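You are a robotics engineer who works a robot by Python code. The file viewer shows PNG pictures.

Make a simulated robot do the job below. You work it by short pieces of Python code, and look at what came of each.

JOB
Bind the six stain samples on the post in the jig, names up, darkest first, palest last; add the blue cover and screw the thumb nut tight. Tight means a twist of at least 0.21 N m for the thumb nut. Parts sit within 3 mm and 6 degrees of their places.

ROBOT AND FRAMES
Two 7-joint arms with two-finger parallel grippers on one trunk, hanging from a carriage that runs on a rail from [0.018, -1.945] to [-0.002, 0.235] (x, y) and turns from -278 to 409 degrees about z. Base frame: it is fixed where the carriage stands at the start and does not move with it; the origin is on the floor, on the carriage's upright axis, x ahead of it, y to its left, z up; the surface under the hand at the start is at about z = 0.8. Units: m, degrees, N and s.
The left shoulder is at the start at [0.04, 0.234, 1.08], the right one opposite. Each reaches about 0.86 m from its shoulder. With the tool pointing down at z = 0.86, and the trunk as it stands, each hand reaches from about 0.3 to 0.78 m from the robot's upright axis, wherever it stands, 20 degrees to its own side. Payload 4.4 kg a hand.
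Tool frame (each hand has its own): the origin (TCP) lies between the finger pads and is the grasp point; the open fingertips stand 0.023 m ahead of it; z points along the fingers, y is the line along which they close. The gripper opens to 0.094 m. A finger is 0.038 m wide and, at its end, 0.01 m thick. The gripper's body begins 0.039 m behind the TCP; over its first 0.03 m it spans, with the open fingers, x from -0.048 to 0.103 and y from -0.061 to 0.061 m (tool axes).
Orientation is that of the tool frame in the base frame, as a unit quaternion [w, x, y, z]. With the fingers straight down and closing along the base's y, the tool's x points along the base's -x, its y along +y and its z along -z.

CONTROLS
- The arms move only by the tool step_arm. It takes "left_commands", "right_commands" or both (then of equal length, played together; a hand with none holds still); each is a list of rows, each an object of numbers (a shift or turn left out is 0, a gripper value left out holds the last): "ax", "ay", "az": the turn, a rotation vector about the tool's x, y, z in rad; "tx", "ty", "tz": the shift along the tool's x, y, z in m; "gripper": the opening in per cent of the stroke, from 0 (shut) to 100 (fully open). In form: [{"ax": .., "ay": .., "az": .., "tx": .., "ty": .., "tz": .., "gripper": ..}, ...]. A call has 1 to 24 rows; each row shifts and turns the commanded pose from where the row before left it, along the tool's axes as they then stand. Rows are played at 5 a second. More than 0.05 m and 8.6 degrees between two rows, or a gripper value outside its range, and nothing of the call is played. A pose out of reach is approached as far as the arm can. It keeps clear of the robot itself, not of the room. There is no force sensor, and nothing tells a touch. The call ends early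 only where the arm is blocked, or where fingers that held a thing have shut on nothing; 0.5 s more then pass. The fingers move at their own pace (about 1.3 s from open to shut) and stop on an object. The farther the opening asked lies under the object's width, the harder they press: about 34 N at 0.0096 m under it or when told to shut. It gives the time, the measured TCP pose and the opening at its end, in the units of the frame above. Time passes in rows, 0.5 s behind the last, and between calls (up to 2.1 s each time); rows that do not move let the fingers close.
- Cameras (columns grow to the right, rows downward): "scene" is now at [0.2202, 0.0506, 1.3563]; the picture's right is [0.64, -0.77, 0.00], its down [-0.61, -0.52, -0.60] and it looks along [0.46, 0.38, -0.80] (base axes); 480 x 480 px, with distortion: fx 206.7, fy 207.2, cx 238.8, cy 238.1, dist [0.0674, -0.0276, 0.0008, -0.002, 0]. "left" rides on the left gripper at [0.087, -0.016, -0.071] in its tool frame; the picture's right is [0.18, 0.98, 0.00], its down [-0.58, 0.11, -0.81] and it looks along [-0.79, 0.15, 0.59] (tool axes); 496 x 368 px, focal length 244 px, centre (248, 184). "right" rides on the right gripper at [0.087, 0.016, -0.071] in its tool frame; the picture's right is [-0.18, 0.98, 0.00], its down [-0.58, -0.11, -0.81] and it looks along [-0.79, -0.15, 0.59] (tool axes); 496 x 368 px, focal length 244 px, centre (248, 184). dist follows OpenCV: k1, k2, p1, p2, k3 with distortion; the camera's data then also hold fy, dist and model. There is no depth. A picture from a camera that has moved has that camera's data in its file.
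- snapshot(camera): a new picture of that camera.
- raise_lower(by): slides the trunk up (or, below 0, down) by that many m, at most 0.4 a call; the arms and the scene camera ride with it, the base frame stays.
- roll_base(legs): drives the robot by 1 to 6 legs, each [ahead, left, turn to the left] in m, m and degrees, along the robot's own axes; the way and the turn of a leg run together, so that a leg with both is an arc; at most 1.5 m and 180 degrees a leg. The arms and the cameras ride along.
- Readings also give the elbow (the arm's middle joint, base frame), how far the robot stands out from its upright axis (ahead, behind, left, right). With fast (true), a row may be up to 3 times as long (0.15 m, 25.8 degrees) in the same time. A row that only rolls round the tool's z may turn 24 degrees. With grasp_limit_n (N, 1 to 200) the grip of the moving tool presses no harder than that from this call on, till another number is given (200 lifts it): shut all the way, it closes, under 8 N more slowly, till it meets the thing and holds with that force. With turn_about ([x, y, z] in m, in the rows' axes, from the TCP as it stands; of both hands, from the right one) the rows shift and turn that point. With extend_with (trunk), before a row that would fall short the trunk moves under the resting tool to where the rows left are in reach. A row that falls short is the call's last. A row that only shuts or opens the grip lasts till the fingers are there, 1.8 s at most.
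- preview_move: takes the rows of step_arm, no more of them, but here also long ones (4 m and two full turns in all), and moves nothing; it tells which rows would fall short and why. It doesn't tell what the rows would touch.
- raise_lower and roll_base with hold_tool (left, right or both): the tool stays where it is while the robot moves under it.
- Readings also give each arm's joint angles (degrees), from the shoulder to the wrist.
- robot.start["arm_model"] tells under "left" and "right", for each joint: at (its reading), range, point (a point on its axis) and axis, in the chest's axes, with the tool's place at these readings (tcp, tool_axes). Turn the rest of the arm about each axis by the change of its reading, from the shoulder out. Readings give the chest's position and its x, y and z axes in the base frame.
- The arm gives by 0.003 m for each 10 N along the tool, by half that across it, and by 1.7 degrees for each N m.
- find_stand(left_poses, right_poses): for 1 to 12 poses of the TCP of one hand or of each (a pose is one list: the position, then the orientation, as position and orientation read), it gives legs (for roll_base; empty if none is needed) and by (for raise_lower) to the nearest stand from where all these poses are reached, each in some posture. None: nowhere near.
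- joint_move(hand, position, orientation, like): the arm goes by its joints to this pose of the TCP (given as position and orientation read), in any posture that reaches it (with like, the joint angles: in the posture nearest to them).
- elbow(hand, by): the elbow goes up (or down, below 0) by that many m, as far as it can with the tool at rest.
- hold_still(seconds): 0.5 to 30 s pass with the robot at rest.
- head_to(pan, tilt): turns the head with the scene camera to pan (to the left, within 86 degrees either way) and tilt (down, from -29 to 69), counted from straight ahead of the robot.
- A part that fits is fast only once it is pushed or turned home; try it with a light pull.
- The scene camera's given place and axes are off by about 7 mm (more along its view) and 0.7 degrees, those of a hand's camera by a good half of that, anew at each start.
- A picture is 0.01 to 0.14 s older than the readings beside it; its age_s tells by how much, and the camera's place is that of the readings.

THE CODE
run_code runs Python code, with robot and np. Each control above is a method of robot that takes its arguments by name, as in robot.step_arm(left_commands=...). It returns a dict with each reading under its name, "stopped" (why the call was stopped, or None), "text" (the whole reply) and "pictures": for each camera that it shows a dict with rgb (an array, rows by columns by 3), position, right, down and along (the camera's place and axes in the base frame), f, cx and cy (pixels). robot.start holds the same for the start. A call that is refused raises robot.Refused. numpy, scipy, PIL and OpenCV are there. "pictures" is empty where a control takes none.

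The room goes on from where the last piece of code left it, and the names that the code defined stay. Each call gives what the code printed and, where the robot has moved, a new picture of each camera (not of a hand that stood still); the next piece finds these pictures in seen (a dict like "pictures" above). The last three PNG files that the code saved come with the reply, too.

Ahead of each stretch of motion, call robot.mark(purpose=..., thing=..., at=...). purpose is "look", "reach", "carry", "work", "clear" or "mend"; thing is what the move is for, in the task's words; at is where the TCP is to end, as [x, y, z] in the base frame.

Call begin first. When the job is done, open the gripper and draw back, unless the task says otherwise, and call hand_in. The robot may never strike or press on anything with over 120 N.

Request:
begin()

```text
The code runs in /workdir/runs/start0.
t: 0.0
left_position: [0.3423, 0.4666, 1.066]
left_orientation: [0.0, 0.0, 1.0, 0.0]
left_grip_width: 0.0939
left_joint angles: [12.7, 100.3, 6.3, 119.3, 108.4, -101.4, 30.6]
left_elbow: [0.0553, 0.6014, 1.1558]
right_position: [0.4447, 0.0635, 1.0444]
right_orientation: [0.0, 0.001, 1.0, 0.0]
right_grip_width: 0.0941
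right_joint angles: [86.3, 3.9, -64.8, 95.5, 88.5, -115.2, 90.6]
right_elbow: [0.4139, -0.2292, 1.0716]
trunk travel left (down, up): [-0.217, 0.553]
robot x, y, heading: [-0.0006, 0.0021, -0.1]
stands out: [0.499, 0.094, 0.678, 0.306]
chest position: [-0.0002, -0.0008, 1.0808]
chest axes: [[1.0, 0.0, 0.0], [0.0, 1.0, 0.0], [0.0, 0.0, 1.0]]
head pan, tilt: [40.1, 53.3]
at 0 s; pictures: scene, right, left
```

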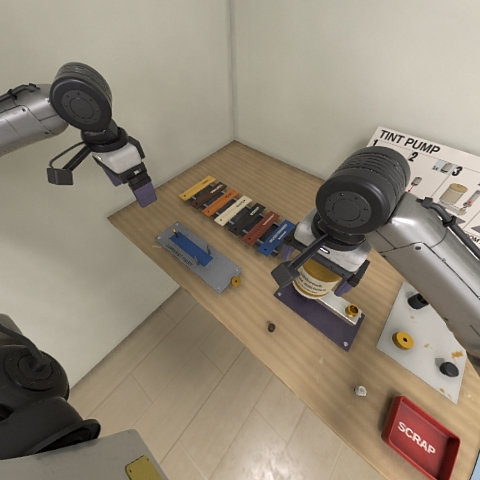

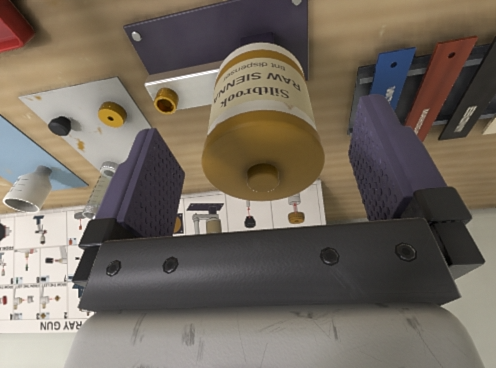

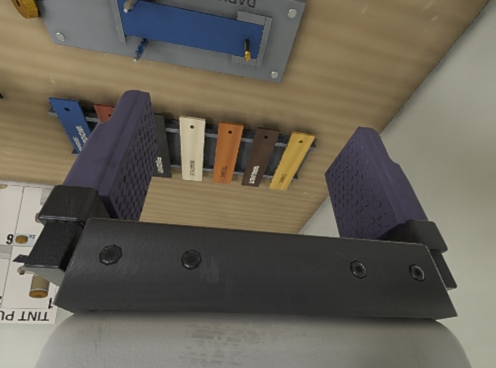

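```python
from PIL import Image
import cv2
print(robot.start.keys())
print(robot.start['text'])
P=robot.start['pictures']
for k,v in P.items():
    print(k,{a:b for a,b in v.items() if a!='rgb'})
print(robot.start['arm_model'])
def crop(pic,x0,y0,x1,y1,s,name):
    im=Image.fromarray(np.asarray(pic['rgb']).astype(np.uint8)).crop((x0,y0,x1,y1)).resize(((x1-x0)*s,(y1-y0)*s),Image.LANCZOS)
    im.save(name)
crop(P['scene'],140,160,320,310,6,'a.png')
crop(P['left'],0,0,340,210,4,'b.png')
```

```text
dict_keys(['stopped', 'text', 't', 'left_position', 'left_orientation', 'left_grip_width', 'left_joint angles', 'left_elbow', 'right_position', 'right_orientation', 'right_grip_width', 'right_joint angles', 'right_elbow', 'trunk travel left (down, up)', 'robot x, y, heading', 'stands out', 'chest position', 'chest axes', 'head pan, tilt', 'pictures', 'arm_model'])
t: 0.0
left_position: [0.3423, 0.4666, 1.066]
left_orientation: [0.0, 0.0, 1.0, 0.0]
left_grip_width: 0.0939
left_joint angles: [12.7, 100.3, 6.3, 119.3, 108.4, -101.4, 30.6]
left_elbow: [0.0553, 0.6014, 1.1558]
right_position: [0.4447, 0.0635, 1.0444]
right_orientation: [0.0, 0.001, 1.0, 0.0]
right_grip_width: 0.0941
right_joint angles: [86.3, 3.9, -64.8, 95.5, 88.5, -115.2, 90.6]
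right_elbow: [0.4139, -0.2292, 1.0716]
trunk travel left (down, up): [-0.217, 0.553]
robot x, y, heading: [-0.0006, 0.0021, -0.1]
stands out: [0.499, 0.094, 0.678, 0.306]
chest position: [-0.0002, -0.0008, 1.0808]
chest axes: [[1.0, 0.0, 0.0], [0.0, 1.0, 0.0], [0.0, 0.0, 1.0]]
head pan, tilt: [40.1, 53.3]
scene {'position': array([0.2202, 0.0506, 1.3563]), 'right': array([ 0.644, -0.765,  0.   ]), 'down': array([-0.6138, -0.5167, -0.5969]), 'along': array([ 0.4567,  0.3844, -0.8023]), 'f': 206.7, 'cx': 238.8, 'cy': 238.1, 'fy': 207.2, 'dist': array([ 0.0674, -0.0276,  0.0008, -0.002 ,  0.    ]), 'model': 'radial', 'age_s': 0.098}
right {'position': array([0.3584, 0.0798, 1.1169]), 'right': array([1.855e-01, 9.826e-01, 2.000e-04]), 'down': array([ 0.5796, -0.1096,  0.8075]), 'along': array([ 0.7935, -0.1496, -0.5899]), 'f': 243.5, 'cx': 248.0, 'cy': 184.0, 'age_s': 0.087}
left {'position': array([0.2563, 0.4512, 1.1382]), 'right': array([-1.834e-01,  9.831e-01,  2.000e-04]), 'down': array([0.5808, 0.1082, 0.8069]), 'along': array([ 0.7932,  0.148 , -0.5907]), 'f': 243.5, 'cx': 248.0, 'cy': 184.0, 'age_s': 0.082}
{'left': {'at': [12.65, 100.26, 6.3, 119.32, 108.43, -101.36, 30.61], 'range': [[-66.0, 170.0], [-23.0, 147.0], [-147.0, 147.0], [2.0, 144.0], [-164.0, 164.0], [-115.0, 115.0], [-172.0, 172.0]], 'point': [[0.04, 0.1614, 0.0], [0.04, 0.2343, 0.0], [0.0356, 0.3449, 0.0195], [0.055, 0.6023, 0.0752], [0.1563, 0.5768, 0.1054], [0.3431, 0.4664, 0.1489], [0.3431, 0.4664, 0.0939]], 'axis': [[0.0, -1.0, 0.0], [0.9757, 0.0, 0.2191], [0.039, -0.984, -0.1737], [0.3214, 0.177, -0.9303], [-0.844, 0.499, -0.1967], [-0.509, -0.8608, 0.0003], [0.0004, 0.0001, 1.0]], 'slides': [False, False, False, False, False, False, False], 'tcp': [0.3431, 0.4663, -0.0131], 'tool_axes': [[-1.0,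 -0.0003, 0.0004], [-0.0003, 1.0, -0.0001], [-0.0004, -0.0001, -1.0]]}, 'right': {'at': [86.34, 3.85, -64.81, 95.54, 88.53, -115.17, 90.56], 'range': [[-66.0, 170.0], [-23.0, 147.0], [-147.0, 147.0], [2.0, 144.0], [-164.0, 164.0], [-115.0, 115.0], [-172.0, 172.0]], 'point': [[0.04, -0.1614, 0.0], [0.04, -0.2344, 0.0], [0.1519, -0.2419, -0.0071], [0.4156, -0.2313, -0.0107], [0.446, -0.1364, 0.0329], [0.4441, 0.064, 0.127], [0.4441, 0.064, 0.072]], 'axis': [[0.0, -1.0, 0.0], [-0.0639, 0.0, -0.998], [0.9957, -0.0672, -0.0637], [0.0292, -0.4247, 0.9049], [-0.0086, 0.9051, 0.4251], [1.0, 0.0093, 0.0004], [0.0004, -0.0002, -1.0]], 'slides': [False, False, False, False, False, False, False], 'tcp': [0.4442, 0.0639, -0.035], 'tool_axes': [[-1.0, 0.0004, -0.0004], [0.0004, 1.0, -0.0002], [0.0004, -0.0002, -1.0]]}}
at 0 s; pictures: a.png, b.png
```

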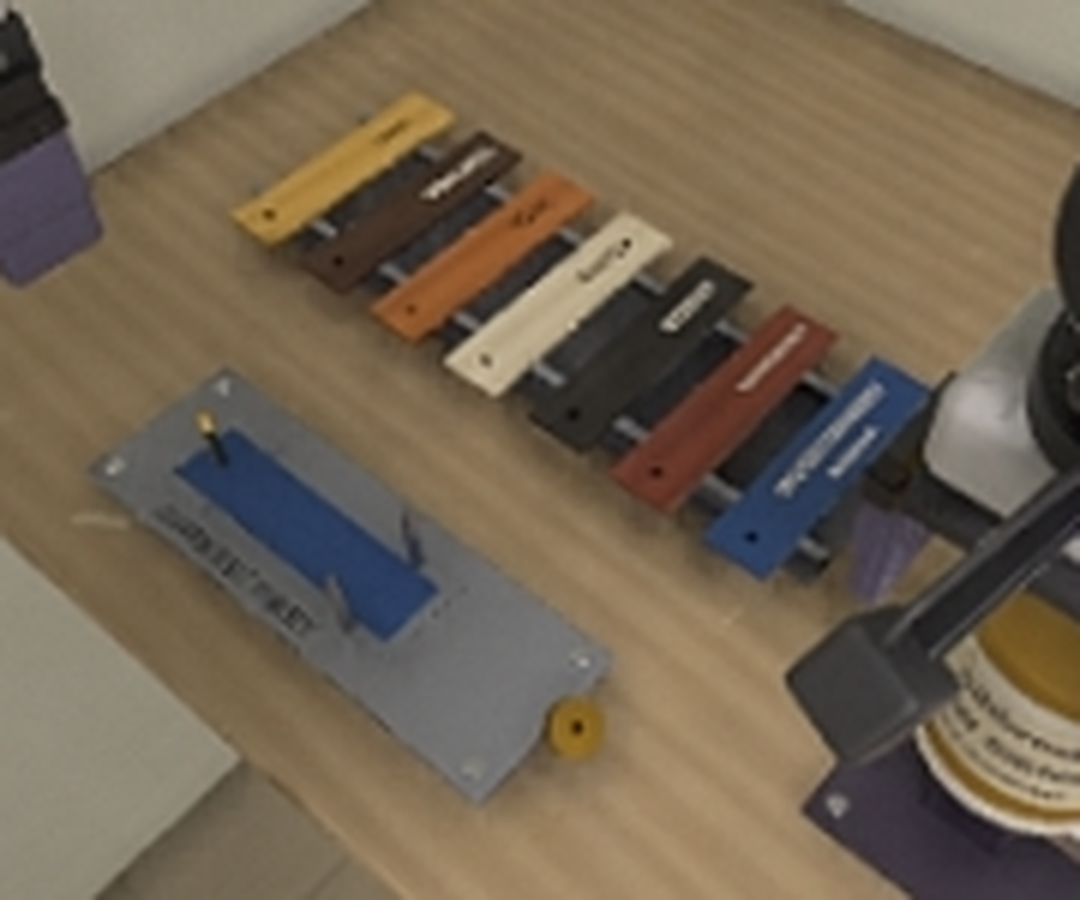

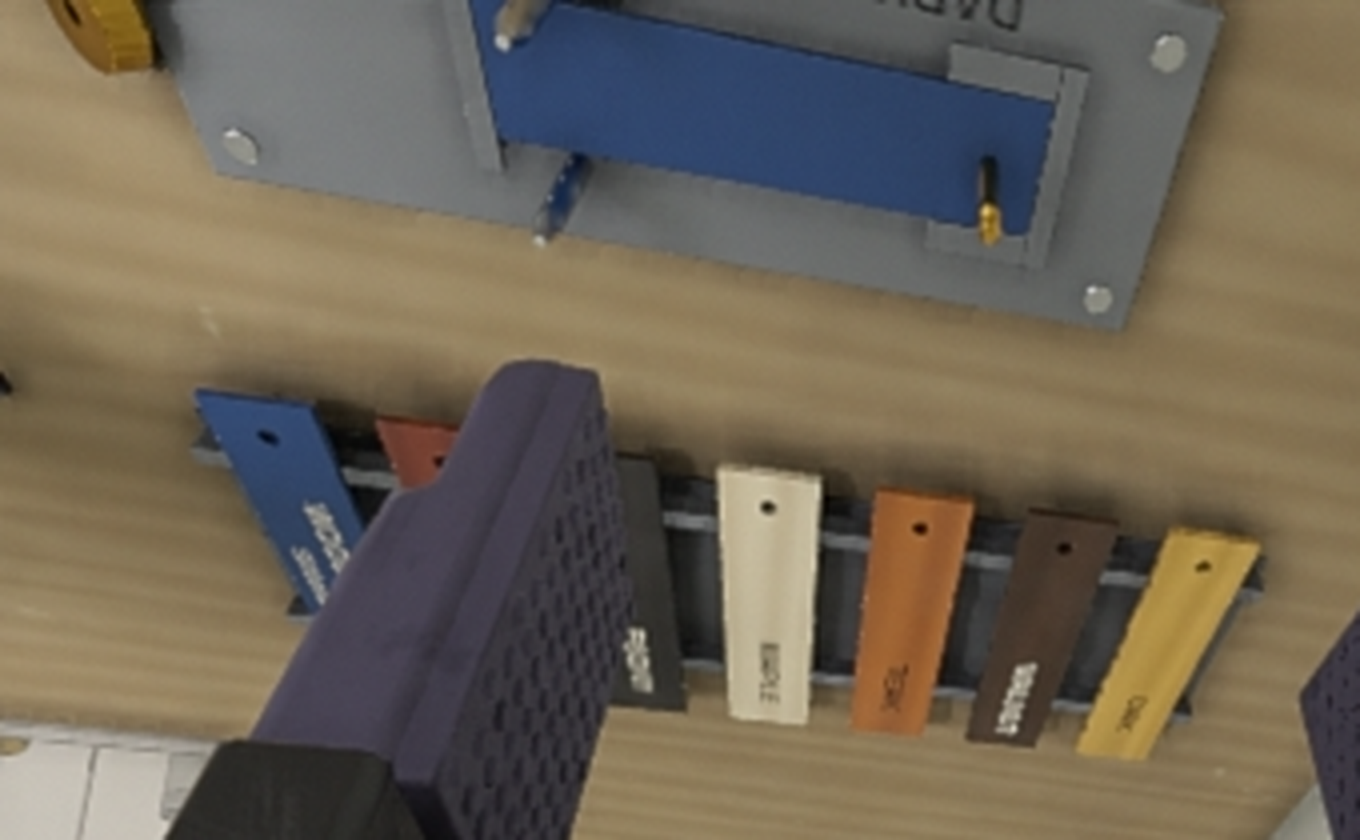

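```python
from scipy.spatial.transform import Rotation as Rot
def ray(pic,u,v):
    f=pic['f'];fy=pic.get('fy',f)
    if pic.get('dist') is not None:
        K=np.array([[f,0,pic['cx']],[0,fy,pic['cy']],[0,0,1]])
        x,y=cv2.undistortPoints(np.array([[[u,v]]],float),K,np.asarray(pic['dist'],float))[0,0]
    else:
        x=(u-pic['cx'])/f;y=(v-pic['cy'])/fy
    d=np.asarray(pic['right'])*x+np.asarray(pic['down'])*y+np.asarray(pic['along'])
    return np.asarray(pic['position'],float),d/np.linalg.norm(d)
def onz(pic,u,v,z):
    o,d=ray(pic,u,v);return o+d*(z-o[2])/d[2]
def proj(pic,p):
    p=np.atleast_2d(np.asarray(p,float))-pic['position']
    c=np.stack([p@pic['right'],p@pic['down'],p@pic['along']],1)
    f=pic['f'];fy=pic.get('fy',f)
    K=np.array([[f,0,pic['cx']],[0,fy,pic['cy']],[0,0,1]])
    d=np.asarray(pic['dist'],float) if pic.get('dist') is not None else np.zeros(5)
    return cv2.projectPoints(c,np.zeros(3),np.zeros(3),K,d)[0][:,0,:]
def tri(obs):
    A=np.zeros((3,3));b=np.zeros(3);rs=[]
    for pic,u,v in obs:
        o,d=ray(pic,u,v);M=np.eye(3)-np.outer(d,d);A+=M;b+=M@o;rs.append((o,M))
    p=np.linalg.solve(A,b)
    return p,[np.linalg.norm(M@(p-o)) for o,M in rs]
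np.set_printoptions(precision=4,suppress=True,linewidth=160)
S0=P['scene'];L0=P['left'];R0=P['right']
def s(x,y):return (S0,140+x/6-.5,160+y/6-.5)
def l(x,y):return (L0,x/4-.5,y/4-.5)
pts={'oak':(s(269,215),l(1203,567)),'walnut':(s(338,261),l(1064,548)),'teak':(s(411,310),l(920,528)),'maple':(s(486,360),l(768,507)),'mah':(s(656,471),l(440,461)),'blue':(s(751,537),l(267,437)),
'posttop':(s(203,417),l(991,238)),'postbase':(s(224,462),l(988,162)),'pinA':(s(405,513),l(541,240)),'pinB':(s(330,578),l(503,42)),'scr1':(s(223,386),l(1098,299)),'scr2':(s(116,467),l(1168,52)),'scr3':(s(580,660),l(239,146)),'nut':(s(577,727),l(72,10)),
'mapleC1':(s(672,238),l(730,718)),'mapleC2':(s(626,208),l(808,724)),'oakC':(s(416,90),l(1146,759)),}
for k,v in pts.items():
    print(k,*tri(v))
crop(P['right'],340,20,496,160,7,'a.png')
crop(P['scene'],0,0,480,480,2,'b.png')
```

```text
oak [0.5527 0.6058 0.8076] [np.float64(0.0016593608959415327), np.float64(0.0016593608959414323)]
walnut [0.5504 0.5385 0.8108] [np.float64(0.0017513455280455926), np.float64(0.0017513455280457682)]
teak [0.5488 0.473  0.8126] [np.float64(0.0016869152779893566), np.float64(0.0016869152779893568)]
maple [0.5455 0.4081 0.8171] [np.float64(0.0020080557228817192), np.float64(0.002008055722881949)]
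mah [0.5422 0.2807 0.8221] [np.float64(0.002844505492438654), np.float64(0.0028445054924385654)]
blue [0.5417 0.2175 0.8217] [np.float64(0.0020442928862840952), np.float64(0.0020442928862841004)]
posttop [0.4042 0.4779 0.8426] [np.float64(0.001967887375329567), np.float64(0.0019678873753294582)]
postbase [0.4028 0.4763 0.8027] [np.float64(0.004476754544369946), np.float64(0.004476754544370101)]
pinA [0.4249 0.3471 0.8517] [np.float64(0.002268475609086963), np.float64(0.0022684756090871863)]
pinB [0.3748 0.3471 0.8525] [np.float64(0.003044201672290963), np.float64(0.003044201672290907)]
scr1 [0.4426 0.5251 0.7967] [np.float64(0.0028135055802299184), np.float64(0.002813505580229892)]
scr2 [0.3647 0.5248 0.7959] [np.float64(0.004396184820944645), np.float64(0.004396184820944736)]
scr3 [0.4361 0.2438 0.8088] [np.float64(0.0021357364434655204), np.float64(0.0021357364434653283)]
nut [0.4034 0.2188 0.8178] [np.float64(0.0037903652995101484), np.float64(0.003790365299510195)]
mapleC1 [0.6949 0.3879 0.8188] [np.float64(0.0010200257294869116), np.float64(0.001020025729487028)]
mapleC2 [0.7004 0.4296 0.8143] [np.float64(0.0020838228286880413), np.float64(0.0020838228286879047)]
oakC [0.7086 0.6282 0.8055] [np.float64(0.0008743388378375382), np.float64(0.0008743388378374408)]
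at 0 s; pictures: a.png, b.png
```

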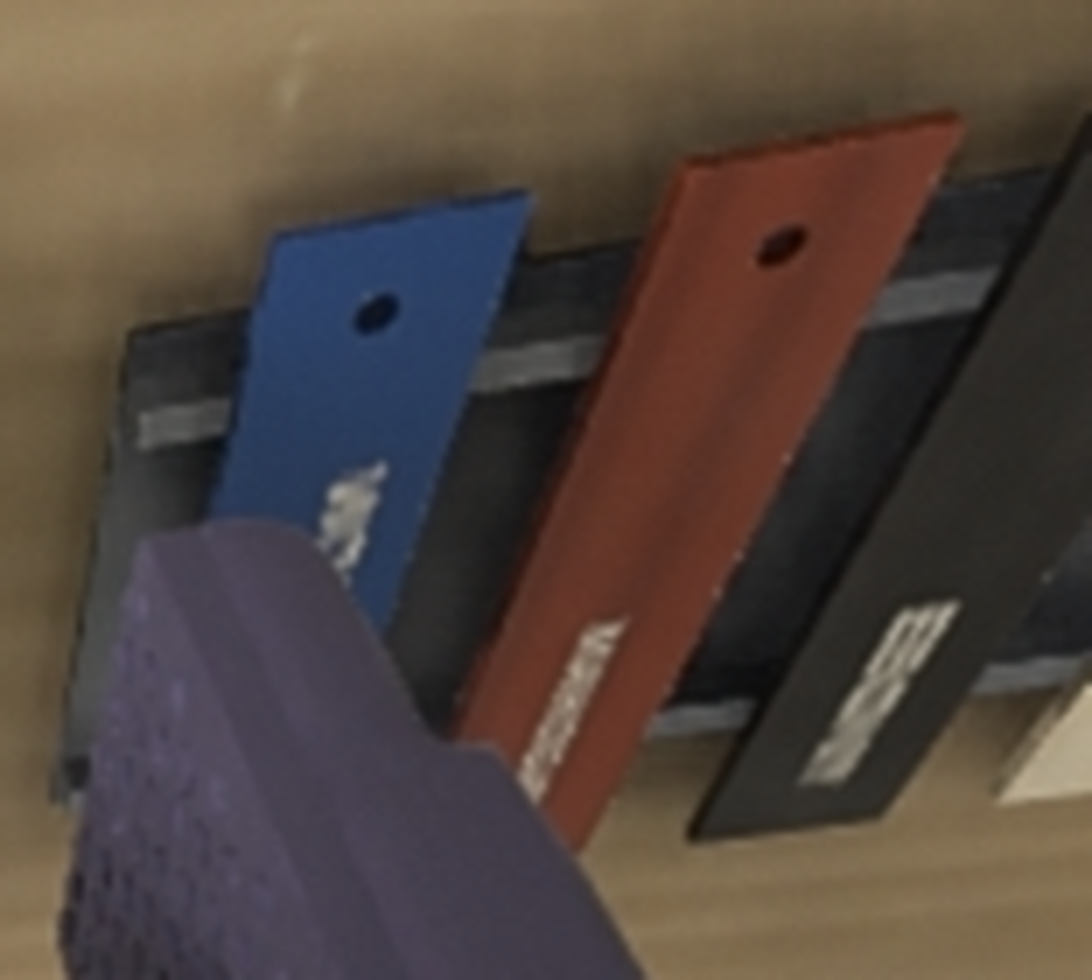

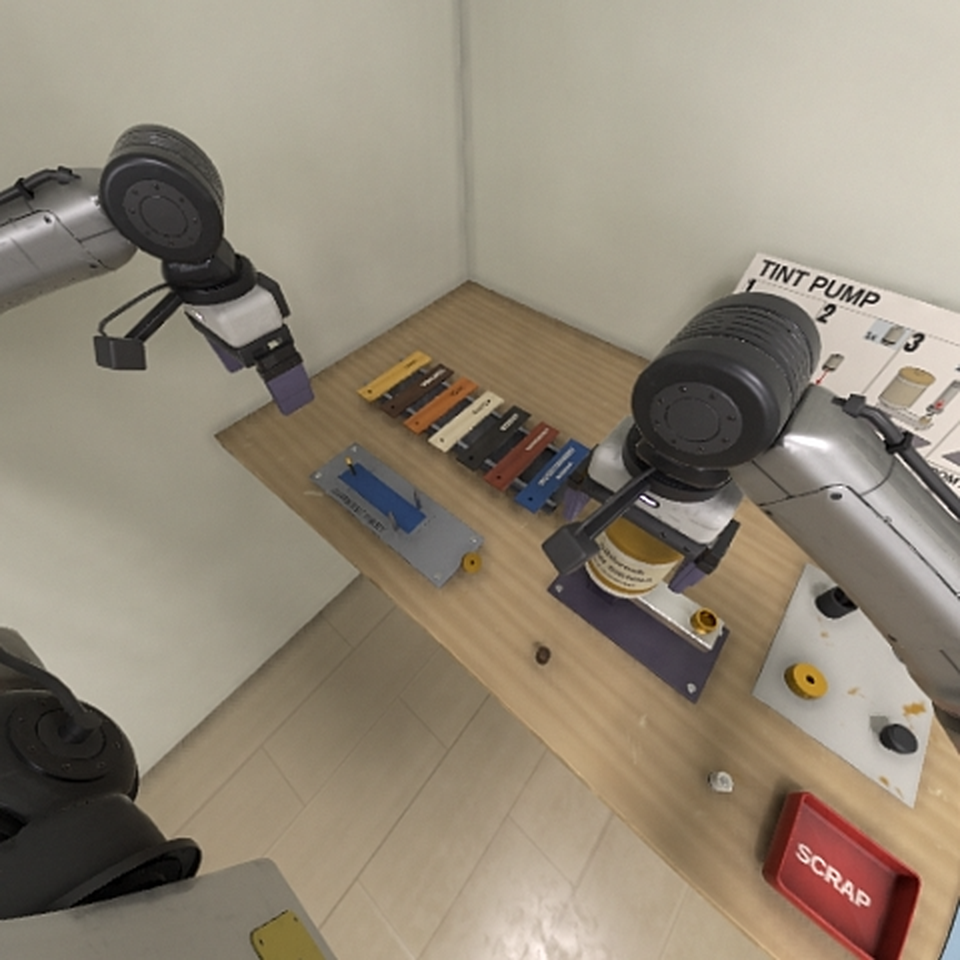

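```python
from PIL import ImageDraw
def cropg(pic,x0,y0,x1,y1,s,name,pts=None,gain=1.0,grid=10,lines=None):
    a=np.clip(np.asarray(pic['rgb']).astype(float)*gain,0,255).astype(np.uint8)
    im=Image.fromarray(a).crop((x0,y0,x1,y1)).resize(((x1-x0)*s,(y1-y0)*s),Image.BICUBIC)
    d=ImageDraw.Draw(im)
    if grid:
        for x in range(-(-x0//grid)*grid,x1,grid):
            X=(x-x0+.5)*s;d.line([X,0,X,8],fill=(255,255,0));d.text((X+2,8),str(x),fill=(255,255,0))
        for y in range(-(-y0//grid)*grid,y1,grid):
            Y=(y-y0+.5)*s;d.line([0,Y,8,Y],fill=(255,255,0));d.text((10,Y-5),str(y),fill=(255,255,0))
    if pts is not None:
        for u,v in pts:
            X=(u-x0+.5)*s;Y=(v-y0+.5)*s
            d.line([X-5,Y,X+5,Y],fill=(0,255,0));d.line([X,Y-5,X,Y+5],fill=(0,255,0))
    if lines is not None:
        for ln in lines:
            d.line([((u-x0+.5)*s,(v-y0+.5)*s) for u,v in ln],fill=(0,255,0))
    if name: im.save(name)
    return im
cropg(L0,0,0,160,90,9,'a.png')
cropg(L0,200,0,320,90,10,'b.png')
cropg(S0,150,215,250,300,12,'c.png')
```

```text
at 0 s; pictures: a.png, b.png, c.png
```

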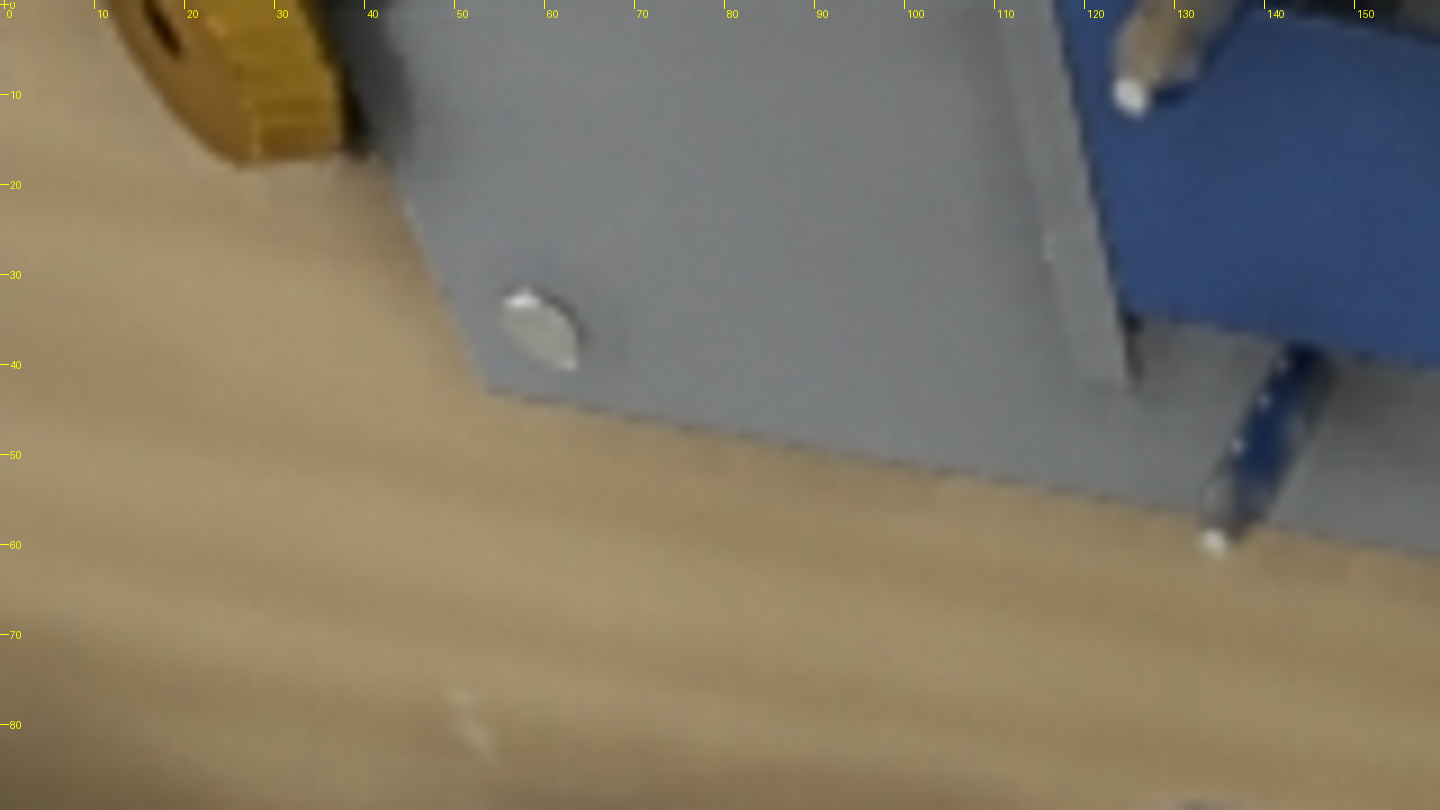

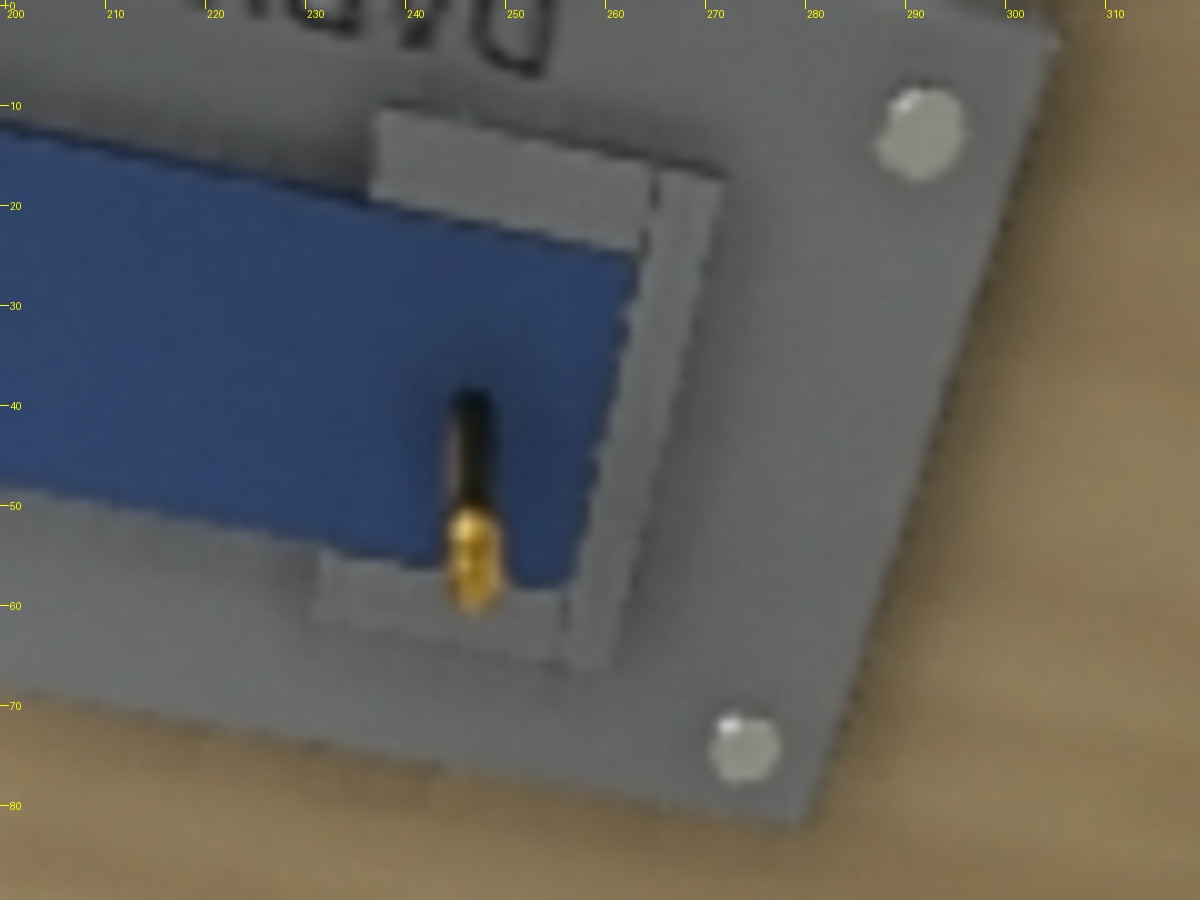

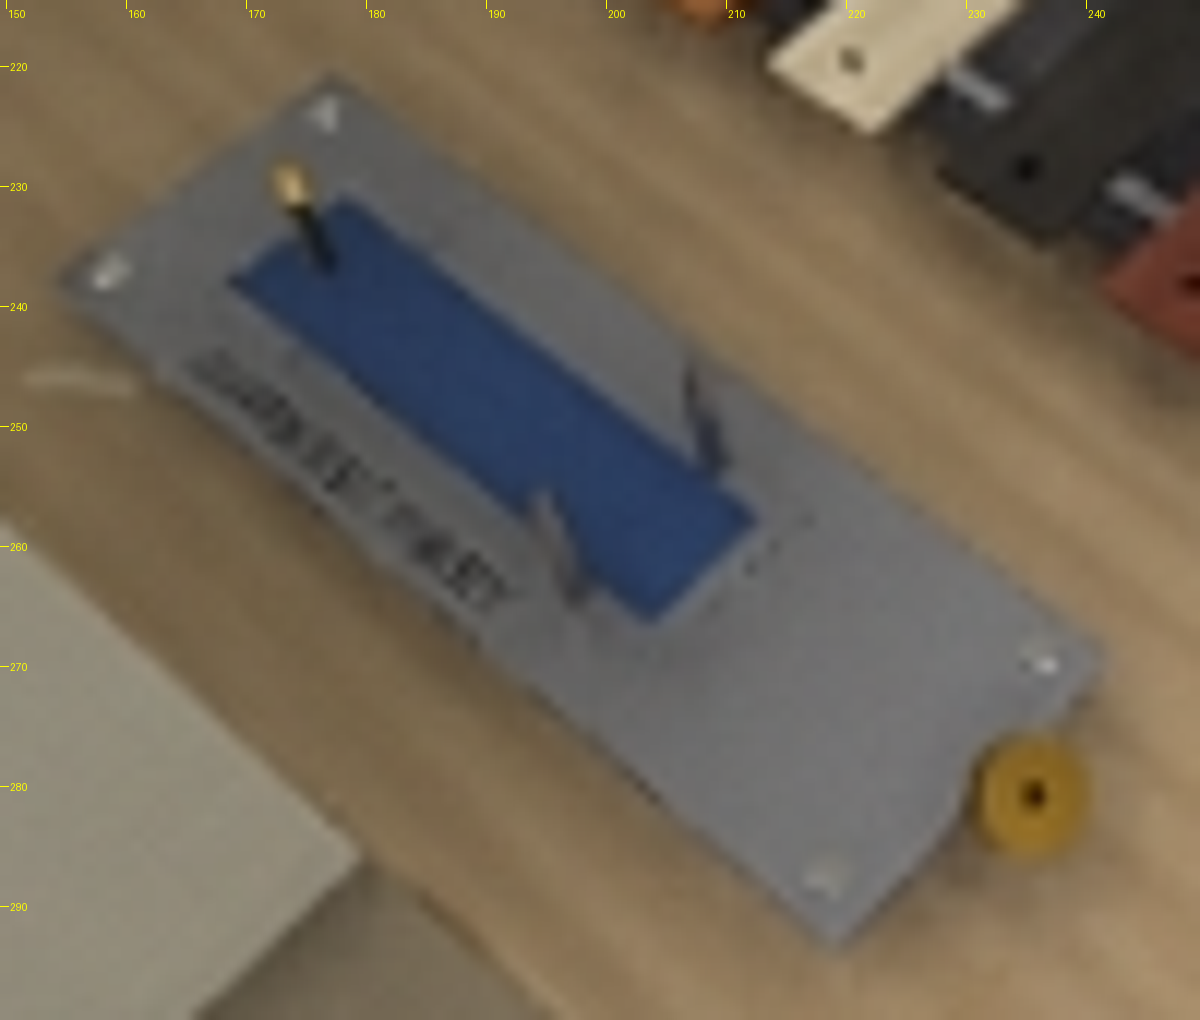

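```python
from scipy.optimize import least_squares
def blob(pic,u,v,r,sign=-1,it=3):
    g=np.asarray(pic['rgb']).astype(float).sum(2)
    for _ in range(it):
        yy,xx=np.mgrid[0:g.shape[0],0:g.shape[1]]
        d=np.hypot(xx-u,yy-v)
        bg=np.median(g[(d>r)&(d<r+1.5)])
        w=np.clip(sign*(g-bg),0,None)*(d<=r)
        w=np.clip(w-0.2*w.max(),0,None)
        u=(w*xx).sum()/w.sum();v=(w*yy).sum()/w.sum()
    return u,v
PICS={'S0':('scene',S0),'L0':('left',L0),'R0':('right',R0)}
OBS=[] # (pic,name,u,v,sigma)
def add(pk,name,u,v,sg=0.5): OBS.append((pk,name,u,v,sg))
for n,(x,y) in dict(oak=(269,215),walnut=(338,261),teak=(411,310),maple=(486,360),ebony=(573,414),mah=(656,471),blue=(751,537)).items():
    add('S0','h_'+n,*blob(S0,*s(x,y)[1:],2.2),0.25)
for n,(x,y) in dict(oak=(1203,567),walnut=(1064,548),teak=(920,528),maple=(768,507),blue=(267,437)).items():
    add('L0','h_'+n,*blob(L0,*l(x,y)[1:],4),0.25)
r_=lambda x,y:(340+x/7-.5,20+y/7-.5)
add('R0','h_blue',*blob(R0,*r_(377,312),5),0.25);add('R0','h_mah',*blob(R0,*r_(781,246),5),0.25)
sc=lambda x,y:(150+x/12-.5,215+y/12-.5)
la=lambda x,y:(x/9-.5,y/9-.5)
lb=lambda x,y:(200+x/10-.5,y/10-.5)
add('S0','scr1',*sc(324,114));add('L0','scr1',*lb(745,749))
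add('S0','scr2',*sc(110,272));add('L0','scr2',*lb(921,134))
add('S0','scr3',*sc(1038,659));add('L0','scr3',*la(541,329))
add('S0','scr4',*sc(825,876))
add('S0','nut',*sc(1034,795));add('L0','nut',*la(160,25))
add('S0','bk1',*sc(345,195));add('L0','bk1',*lb(566,591))
add('S0','bk2',*sc(226,281));add('L0','bk2',*lb(641,258))
add('S0','bk3',*sc(760,520));add('L0','bk3',*la(1120,312))
add('S0','bk4',*sc(651,627))
add('S0','ptop',*sc(287,175),1);add('L0','ptop',*lb(476,600),1)
add('S0','pinA',*sc(690,362),1.5);add('L0','pinA',*la(1214,542))
add('S0','pinB',*sc(540,490),1.5);add('L0','pinB',*la(1130,96))
add('S0','c_maple1',*s(672,238)[1:],.7);add('L0','c_maple1',*l(730,718)[1:],.7);add('R0','c_maple1',*r_(998,804),.7)
add('S0','c_maple2',*s(626,208)[1:],.7);add('L0','c_maple2',*l(808,724)[1:],.7)
add('S0','c_oak2',*s(416,90)[1:],.7);add('L0','c_oak2',*l(1146,759)[1:],.7)
add('S0','c_ebony2',*s(704,254)[1:],.7);add('L0','c_ebony2',*l(686,711)[1:],.7);add('R0','c_ebony2',*r_(884,818),.7)
add('S0','c_ebony1',*s(753,284)[1:],.7);add('R0','c_ebony1',*r_(695,840),.7)
add('S0','c_blue3',*s(704,541)[1:],.7);add('L0','c_blue3',*l(313,405)[1:],.7);add('R0','c_blue3',*r_(535,195),.7)
add('S0','c_blue4',*s(762,580)[1:],.7);add('L0','c_blue4',*l(194,392)[1:],.7);add('R0','c_blue4',*r_(274,240),.7)
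CAL={k:np.zeros(6) for k in ('scene','left','right')}
def cal(pic,cam,c=None):
    c=CAL[cam] if c is None else c
    M=np.stack([pic['right'],pic['down'],pic['along']],1)
    U,_,Vt=np.linalg.svd(M);M=U@Vt
    M2=M@Rot.from_rotvec(c[:3]).as_matrix()
    q=dict(pic);q['right'],q['down'],q['along']=M2.T;q['position']=pic['position']+M@c[3:]
    return q
PT={}
def groups(names):
    return [[n for n in names if (n[:2] in('h_','c_')) and 'blue' not in n],[n for n in names if (n[:2] in('h_','c_')) and 'blue' in n],[n for n in names if n.startswith('scr')],[n for n in names if n.startswith('bk')],[n for n in names if n.startswith('pin')]]
def BA(verbose=True):
    names=sorted({o[1] for o in OBS});pk=sorted({o[0] for o in OBS})
    for n in names:
        if n not in PT:
            o=[x for x in OBS if x[1]==n][0];PT[n]=onz(PICS[o[0]][1],o[2],o[3],0.815)
    cams=list(CAL)
    x0=np.concatenate([CAL[c] for c in cams]+[PT[n] for n in names]+[np.zeros(6*len(pk))])
    N=18+3*len(names)
    def res(x,det=False):
        C={c:x[6*i:6*i+6] for i,c in enumerate(cams)}
        Q={n:x[18+3*i:21+3*i] for i,n in enumerate(names)}
        r=[];dd=[]
        for j,k in enumerate(pk):
            cam,pic=PICS[k];e=x[N+6*j:N+6*j+6];q=cal(pic,cam,C[cam]+e)
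            ob=[o for o in OBS if o[0]==k]
            uv=proj(q,[Q[o[1]] for o in ob])
            for o,w in zip(ob,uv):
                r+=list((w-o[2:4])/o[4]);dd.append((k,o[1],w-o[2:4]))
            r+=list(e[:3]/0.0007)+list(e[3:]/0.0003)
        for c in cams:
            k=1 if c=='scene' else .55
            r+=list(C[c][:3]/(np.radians(.5)*k))+list(C[c][3:]/(np.array([.004,.004,.006])*k))
        for g in groups(names):
            if g:
                z=np.array([Q[n][2] for n in g]);r+=list((z-z.mean())/0.0002)
        return dd if det else np.array(r)
    so=least_squares(res,x0,loss='soft_l1',f_scale=2,x_scale=1e-3)
    x=so.x;cov=np.linalg.pinv(so.jac.T@so.jac);sd=np.sqrt(np.diag(cov))
    for i,c in enumerate(cams):
        CAL[c]=x[6*i:6*i+6]
        if verbose:print(c,np.degrees(CAL[c][:3]),CAL[c][3:],'sd',np.degrees(sd[6*i:6*i+3]),sd[6*i+3:6*i+6])
    for i,n in enumerate(names):
        PT[n]=x[18+3*i:21+3*i]
        if verbose:print(n,PT[n],sd[18+3*i:21+3*i])
    print('cost',so.cost,[ (a,b,np.round(c,1)) for a,b,c in res(x,True) if np.linalg.norm(c)>1])
BA()
```

```text
scene [-0.0671 -0.7414 -0.1841] [ 0.0002 -0.0024 -0.002 ] sd [0.2807 0.2839 0.2531] [0.0032 0.0032 0.0039]
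left [-0.1817  0.1501  0.0214] [-0.0002  0.0005  0.0025] sd [0.2358 0.2581 0.2099] [0.0022 0.0019 0.0028]
right [ 0.113  -0.1297  0.0545] [-0.0005 -0.0012 -0.0021] sd [0.2528 0.2495 0.2404] [0.002  0.002  0.0029]
bk1 [0.4156 0.4925 0.8159] [0.0031 0.0031 0.0043]
bk2 [0.3756 0.4929 0.8159] [0.0028 0.0031 0.0043]
bk3 [0.4161 0.3287 0.8159] [0.003  0.0023 0.0043]
bk4 [0.3766 0.3278 0.8159] [0.0031 0.0028 0.0043]
c_blue3 [0.5217 0.2438 0.8258] [0.0036 0.0022 0.0042]
c_blue4 [0.522  0.2042 0.8258] [0.0036 0.0022 0.0043]
c_ebony1 [0.683  0.3303 0.8272] [0.0054 0.0028 0.0042]
c_ebony2 [0.6834 0.3691 0.8272] [0.0052 0.0028 0.0042]
c_maple1 [0.6835 0.3921 0.8273] [0.0052 0.003  0.0042]
c_maple2 [0.6843 0.4316 0.8272] [0.0056 0.0033 0.0042]
c_oak2 [0.6826 0.6182 0.8272] [0.0059 0.005  0.0042]
h_blue [0.5383 0.2238 0.8259] [0.0037 0.0021 0.0042]
h_ebony [0.5395 0.3468 0.8272] [0.0038 0.0025 0.0042]
h_mah [0.5381 0.2866 0.8272] [0.0037 0.0022 0.0042]
h_maple [0.537  0.4109 0.8273] [0.0038 0.0027 0.0042]
h_oak [0.5362 0.5975 0.8272] [0.004  0.0043 0.0042]
h_teak [0.5371 0.4732 0.8272] [0.0038 0.0031 0.0042]
h_walnut [0.5367 0.535  0.8272] [0.0039 0.0036 0.0042]
nut [0.4011 0.2241 0.8218] [0.0029 0.0023 0.0043]
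pinA [0.4206 0.3513 0.8602] [0.0035 0.0026 0.005 ]
pinB [0.3715 0.3513 0.8602] [0.003  0.0025 0.005 ]
ptop [0.3985 0.4774 0.8561] [0.0038 0.0031 0.0063]
scr1 [0.4332 0.5219 0.8138] [0.0033 0.0035 0.0044]
scr2 [0.358  0.5217 0.8138] [0.0028 0.0034 0.0044]
scr3 [0.4338 0.2499 0.8138] [0.0031 0.0024 0.0044]
scr4 [0.3585 0.2506 0.8138] [0.0029 0.0026 0.0044]
cost 10.099131514499891 [('L0', 'c_blue3', array([-0.8,  0.9]))]
at 0 s; pictures: none, as the robot has not moved
```

```python
from scipy.spatial.transform import Slerp
from scipy.interpolate import PchipInterpolator
def q2R(q): return Rot.from_quat([q[1],q[2],q[3],q[0]])
def R2q(R): x,y,z,w=R.as_quat(); return [w,x,y,z]
RD=q2R([0,0,1,0])
def Ry(yaw): return Rot.from_euler('z',yaw,degrees=True)*RD
def yawof(R): 
    x=R.apply([-1,0,0]); return np.degrees(np.arctan2(x[1],x[0]))
ST={'p':np.array(robot.start['left_position']),'R':RD,'yaw':0.0,'g':100.0,'last':robot.start}
def rows_from(poses,p,R):
    rows=[]
    for (p2,R2,g) in poses:
        t=R.inv().apply(np.asarray(p2)-p);a=(R.inv()*R2).as_rotvec()
        r=dict(tx=float(t[0]),ty=float(t[1]),tz=float(t[2]),ax=float(a[0]),ay=float(a[1]),az=float(a[2]))
        if g is not None:r['gripper']=float(g)
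        rows.append(r);p=np.asarray(p2,float);R=R2
    return rows
def prev(lst):
    r=robot.preview_move(left_commands=rows_from([(np.array(w[:3]),Ry(w[3]),None) for w in lst],ST['p'],ST['R']))
    print(r['text'])
J=[0.396,0.43,0.845,-90];JH=[0.396,0.43,0.90,-90]
prev([[0.585,0.348,0.89,0],[0.585,0.348,0.845,0],JH,J,JH,[0.585,0.535,0.89,0],[0.585,0.535,0.845,0],JH,[0.585,0.598,0.89,0],[0.585,0.598,0.845,0],JH,[0.585,0.224,0.89,0],[0.585,0.224,0.845,0],JH,[0.401,0.224,0.83,0]])
print(robot.find_stand(left_poses=[list(w[:3])+R2q(Ry(w[3])) for w in [J,[0.585,0.598,0.845,0],[0.585,0.224,0.845,0],[0.401,0.224,0.83,0]]])['text'])
```

```text
left hand would fall short: row 10, 12, 13, 14 (row 10: joint 1, 5 at its end (1 is at the shoulder); short by 0.012 m and 0.0 degrees; another posture of the arm reaches the last pose; with extend_with the robot looks for a place from which the rows are in reach)
legs: [[-0.0008, 0.0841, 0.0], [0.0, 0.0, -15.0]]
by: 0.0
at 0 s; pictures: scene
```

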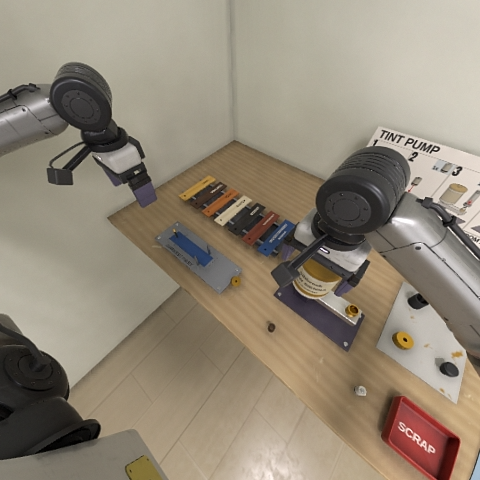

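```python
def prev_stand(lst,dy,hd,dz=0):
    Rz=Rot.from_euler('z',-hd,degrees=True)
    l2=[list(Rz.apply(np.array(w[:3])-[0,dy,dz]))+[w[3]-hd] for w in lst]
    print(dy,hd,dz,end=' ');prev(l2)
A=lambda y:[[0.585,y,0.89,0],[0.585,y,0.845,0]]
seq1=A(.348)+[JH,J]+A(.535)+[J]+A(.598)+[J]+A(.224)+[J]
seq2=A(.598)+[JH,[0.401,0.224,0.83,60],[0.397,0.477,0.88,90],[0.397,0.477,0.87,0],[0.397,0.477,0.87,-90],[0.397,0.477,0.87,-180]]
for st in [(0.084,-15),(0.06,-10),(0.05,-8),(0.1,-12)]:
    prev_stand(seq1,*st);prev_stand(seq2,*st)
Rc=cal(R0,'right');Sc=cal(S0,'scene')
for z in (0.93,0.96,0.99,1.02): print(z,onz(Rc,263,180,z),onz(Rc,203,160,z),onz(Rc,324,150,z))
print(onz(Sc,313,296,0.85),onz(Rc,262,40,0.85),onz(Sc,313,296,0.82),onz(Rc,262,40,0.82))
cropg(S0,260,220,390,360,8,'a.png')
```

```text
0.084 -15 0 every row is in reach
0.084 -15 0 every row is in reach
0.06 -10 0 every row is in reach
0.06 -10 0 every row is in reach
0.05 -8 0 every row is in reach
0.05 -8 0 every row is in reach
0.1 -12 0 every row is in reach
0.1 -12 0 every row is in reach
0.93 [0.6017 0.0521 0.93  ] [ 0.5512 -0.0102  0.93  ] [0.5604 0.125  0.93  ]
0.96 [0.5623 0.0565 0.96  ] [0.5199 0.0042 0.96  ] [0.5277 0.1178 0.96  ]
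0.99 [0.5229 0.061  0.99  ] [0.4886 0.0187 0.99  ] [0.4949 0.1105 0.99  ]
1.02 [0.4835 0.0654 1.02  ] [0.4573 0.0331 1.02  ] [0.4621 0.1033 1.02  ]
[0.4886 0.0408 0.85  ] [0.4707 0.0723 0.85  ] [0.5044 0.0402 0.82  ] [0.4836 0.0715 0.82  ]
at 0 s; pictures: scene, a.png
```

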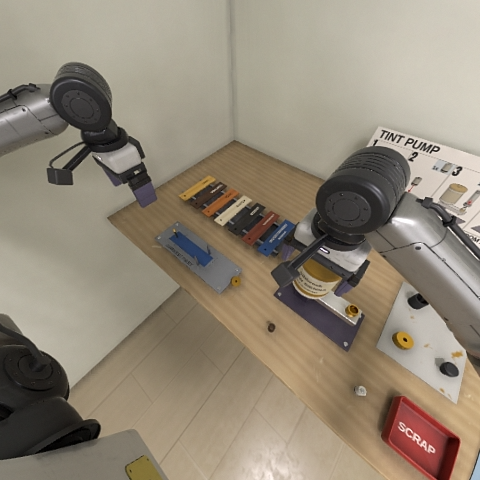

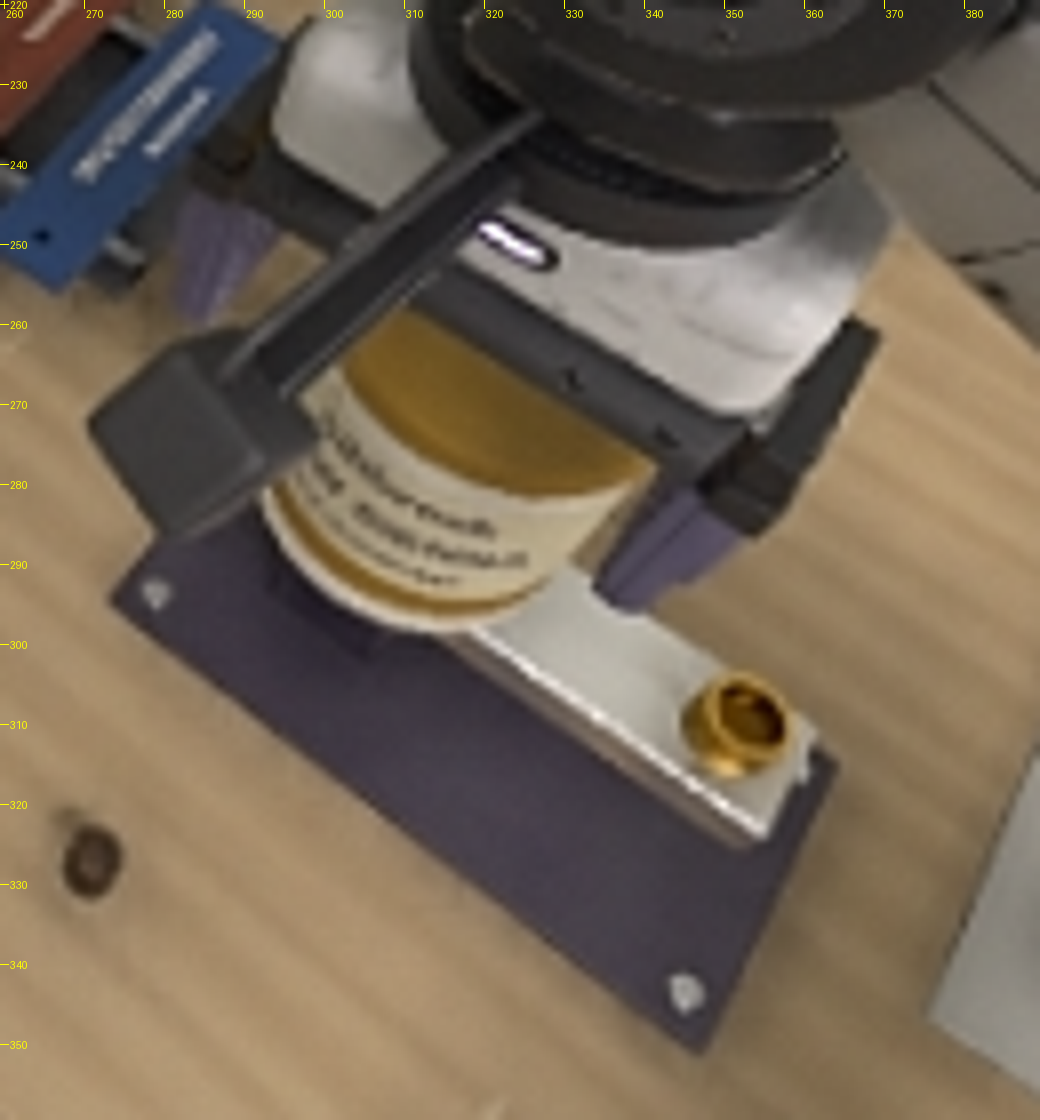

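```python
print(onz(Sc,108,217,0.805),onz(Sc,235,141,0.805))
robot.mark(purpose="reach",thing="ebony stain sample",at=[0.586,0.348,0.846])
r=robot.roll_base(legs=[[-0.0118,0.0835,-15]])
print(r['text']);ST['last']=r
```

```text
[0.3008 0.7366 0.805 ] [0.9779 0.7323 0.805 ]
t: 1.9
left_position: [0.4507, 0.4469, 1.0665]
left_orientation: [0.0, 0.13, 0.991, 0.0]
left_grip_width: 0.0939
left_joint angles: [12.7, 100.3, 6.3, 119.3, 108.4, -101.4, 30.6]
left_elbow: [0.2088, 0.6515, 1.1558]
right_position: [0.446, 0.0323, 1.0442]
right_orientation: [0.0, 0.13, 0.992, 0.0]
right_grip_width: 0.0941
right_joint angles: [86.3, 3.9, -64.8, 95.5, 88.5, -115.2, 90.6]
right_elbow: [0.3422, -0.2444, 1.0686]
trunk travel left (down, up): [-0.217, 0.553]
robot x, y, heading: [-0.0017, 0.0837, -14.8]
stands out: [0.499, 0.094, 0.678, 0.306]
chest position: [-0.0008, 0.0844, 1.0802]
chest axes: [[0.9663, -0.2572, 0.0002], [0.2572, 0.9663, -0.0001], [-0.0001, 0.0001, 1.0]]
head pan, tilt: [40.1, 53.3]
at 2 s; pictures: scene, right, left
```

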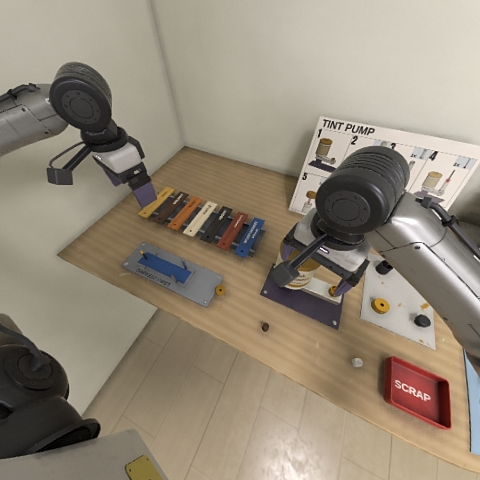

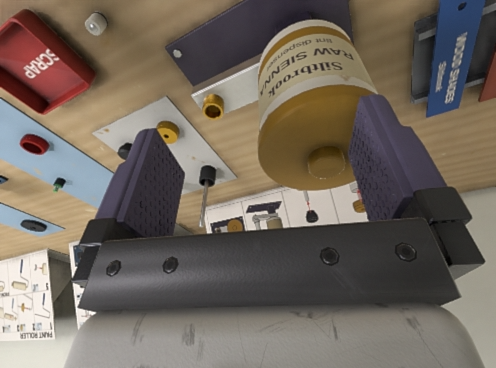

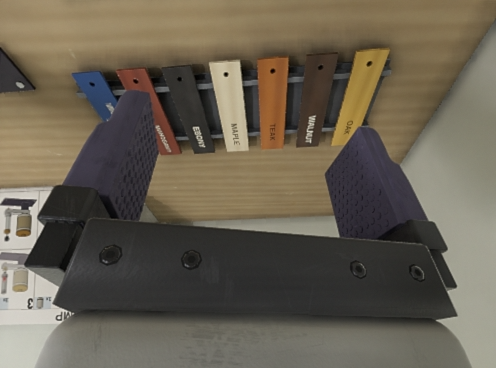

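```python
S1,L1,R1=seen['scene'],seen['left'],seen['right']
PICS.update(S1=('scene',S1),L1=('left',L1),R1=('right',R1))
NAMES=['ebony','walnut','mah','teak','oak','maple','blue']
def autoh(pk,names,r,sg=0.25):
    cam,pic=PICS[pk];q=cal(pic,cam)
    for n in names:
        u,v=proj(q,PT[n])[0];u2,v2=blob(pic,u,v,r,it=5);print(pk,n,round(u2,2),round(v2,2),round(u2-u,2),round(v2-v,2));add(pk,n,u2,v2,sg)
autoh('S1',['h_'+n for n in NAMES]+['nut'],2.2)
autoh('L1',['h_'+n for n in NAMES],5)
autoh('R1',['h_blue'],6,0.4)
BA()
print({a:b for a,b in L1.items() if a!='rgb'})
Lc=cal(L1,'left')
lab=cv2.cvtColor(np.asarray(L1['rgb']).astype(np.uint8),cv2.COLOR_RGB2LAB)
for n in NAMES:
    u,v=proj(Lc,PT['h_'+n]+[0.012,0,0])[0].round().astype(int);print(n,lab[v-1:v+2,u-5:u+6].reshape(-1,3).mean(0))
cropg(L1,60,35,400,165,4,'a.png',gain=1.3,grid=20)
cropg(R1,400,0,496,130,8,'b.png',gain=1.5,grid=20)
```

```text
S1 h_ebony 207.41 236.56 0.44 -0.51
S1 h_walnut 159.14 218.41 0.25 -0.32
S1 h_mah 223.5 243.42 0.24 -0.56
S1 h_teak 174.47 224.0 0.49 -0.63
S1 h_oak 144.4 212.68 0.27 -0.33
S1 h_maple 190.23 230.45 0.55 -0.44
S1 h_blue 241.48 250.67 0.11 -0.73
S1 nut 220.12 289.66 0.51 -1.11
L1 h_ebony 179.06 78.69 1.78 0.77
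L1 h_walnut 319.99 67.04 0.91 1.07
L1 h_mah 135.21 81.01 1.67 1.03
L1 h_teak 272.24 70.56 0.97 0.97
L1 h_oak 368.9 63.24 0.2 1.14
L1 h_maple 225.59 73.98 1.42 1.12
L1 h_blue 91.72 83.89 2.05 1.2
R1 h_blue 461.46 6.15 -0.21 0.58
scene [-0.1423 -0.5407 -0.2515] [ 0.0008 -0.0025 -0.0068] sd [0.2578 0.2437 0.214 ] [0.0028 0.003  0.0031]
left [-0.1331  0.3992  0.0268] [-0.0004  0.0005  0.004 ] sd [0.1894 0.2608 0.1854] [0.0022 0.0018 0.0024]
right [ 0.0325 -0.2863 -0.0012] [-0.0021 -0.0005  0.0007] sd [0.2237 0.2523 0.2177] [0.0017 0.0018 0.0022]
bk1 [0.4184 0.4947 0.8105] [0.0024 0.003  0.0036]
bk2 [0.3779 0.495  0.8105] [0.0022 0.0029 0.0036]
bk3 [0.4193 0.3289 0.8105] [0.002  0.0021 0.0036]
bk4 [0.3788 0.3278 0.8105] [0.0024 0.0027 0.0036]
c_blue3 [0.5272 0.2431 0.8194] [0.0023 0.0019 0.0035]
c_blue4 [0.5275 0.2029 0.8194] [0.0023 0.0018 0.0035]
c_ebony1 [0.6913 0.3308 0.8209] [0.0037 0.0027 0.0033]
c_ebony2 [0.6916 0.3703 0.8209] [0.0036 0.0028 0.0033]
c_maple1 [0.6918 0.3936 0.8209] [0.0036 0.0029 0.0033]
c_maple2 [0.6922 0.434  0.8209] [0.004  0.0033 0.0033]
c_oak2 [0.6903 0.6237 0.8209] [0.0045 0.0047 0.0033]
h_blue [0.5442 0.2229 0.8195] [0.0023 0.0018 0.0035]
h_ebony [0.5449 0.3478 0.8209] [0.0024 0.0022 0.0033]
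h_mah [0.5438 0.2865 0.8209] [0.0023 0.002  0.0033]
h_maple [0.5426 0.4126 0.8209] [0.0025 0.0025 0.0033]
h_oak [0.5413 0.6019 0.8209] [0.0029 0.004  0.0033]
h_teak [0.5424 0.4757 0.8209] [0.0026 0.0029 0.0033]
h_walnut [0.5419 0.5386 0.8209] [0.0027 0.0034 0.0033]
nut [0.4047 0.2229 0.8162] [0.0018 0.0017 0.0035]
pinA [0.4236 0.3518 0.8559] [0.0029 0.0024 0.0047]
pinB [0.374  0.3516 0.8559] [0.0023 0.0024 0.0047]
ptop [0.4009 0.4791 0.8518] [0.0034 0.003  0.0061]
scr1 [0.4363 0.5247 0.8081] [0.0025 0.0033 0.0037]
scr2 [0.36   0.5243 0.8081] [0.0022 0.0032 0.0037]
scr3 [0.4376 0.2491 0.8081] [0.002  0.002  0.0037]
scr4 [0.3604 0.2496 0.8081] [0.0022 0.0023 0.0037]
cost 17.203936525358927 [('L0', 'c_blue3', array([-0.6,  0.9]))]
{'position': array([0.3631, 0.4549, 1.1375]), 'right': array([ 0.0738,  0.9973, -0.0005]), 'down': array([ 0.5895, -0.0432,  0.8066]), 'along': array([ 0.8044, -0.0598, -0.5911]), 'f': 243.5, 'cx': 248.0, 'cy': 184.0, 'age_s': 0.069}
ebony [ 53.3636 127.7576 130.4848]
walnut [ 58.9394 132.5758 137.8182]
mah [ 82.303  145.0909 140.2424]
teak [115.3333 146.7879 163.4242]
oak [139.0303 131.2424 167.6061]
maple [190.3636 127.0606 144.5152]
blue [ 74.6061 131.4242 104.303 ]
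at 2 s; pictures: a.png, b.png
```

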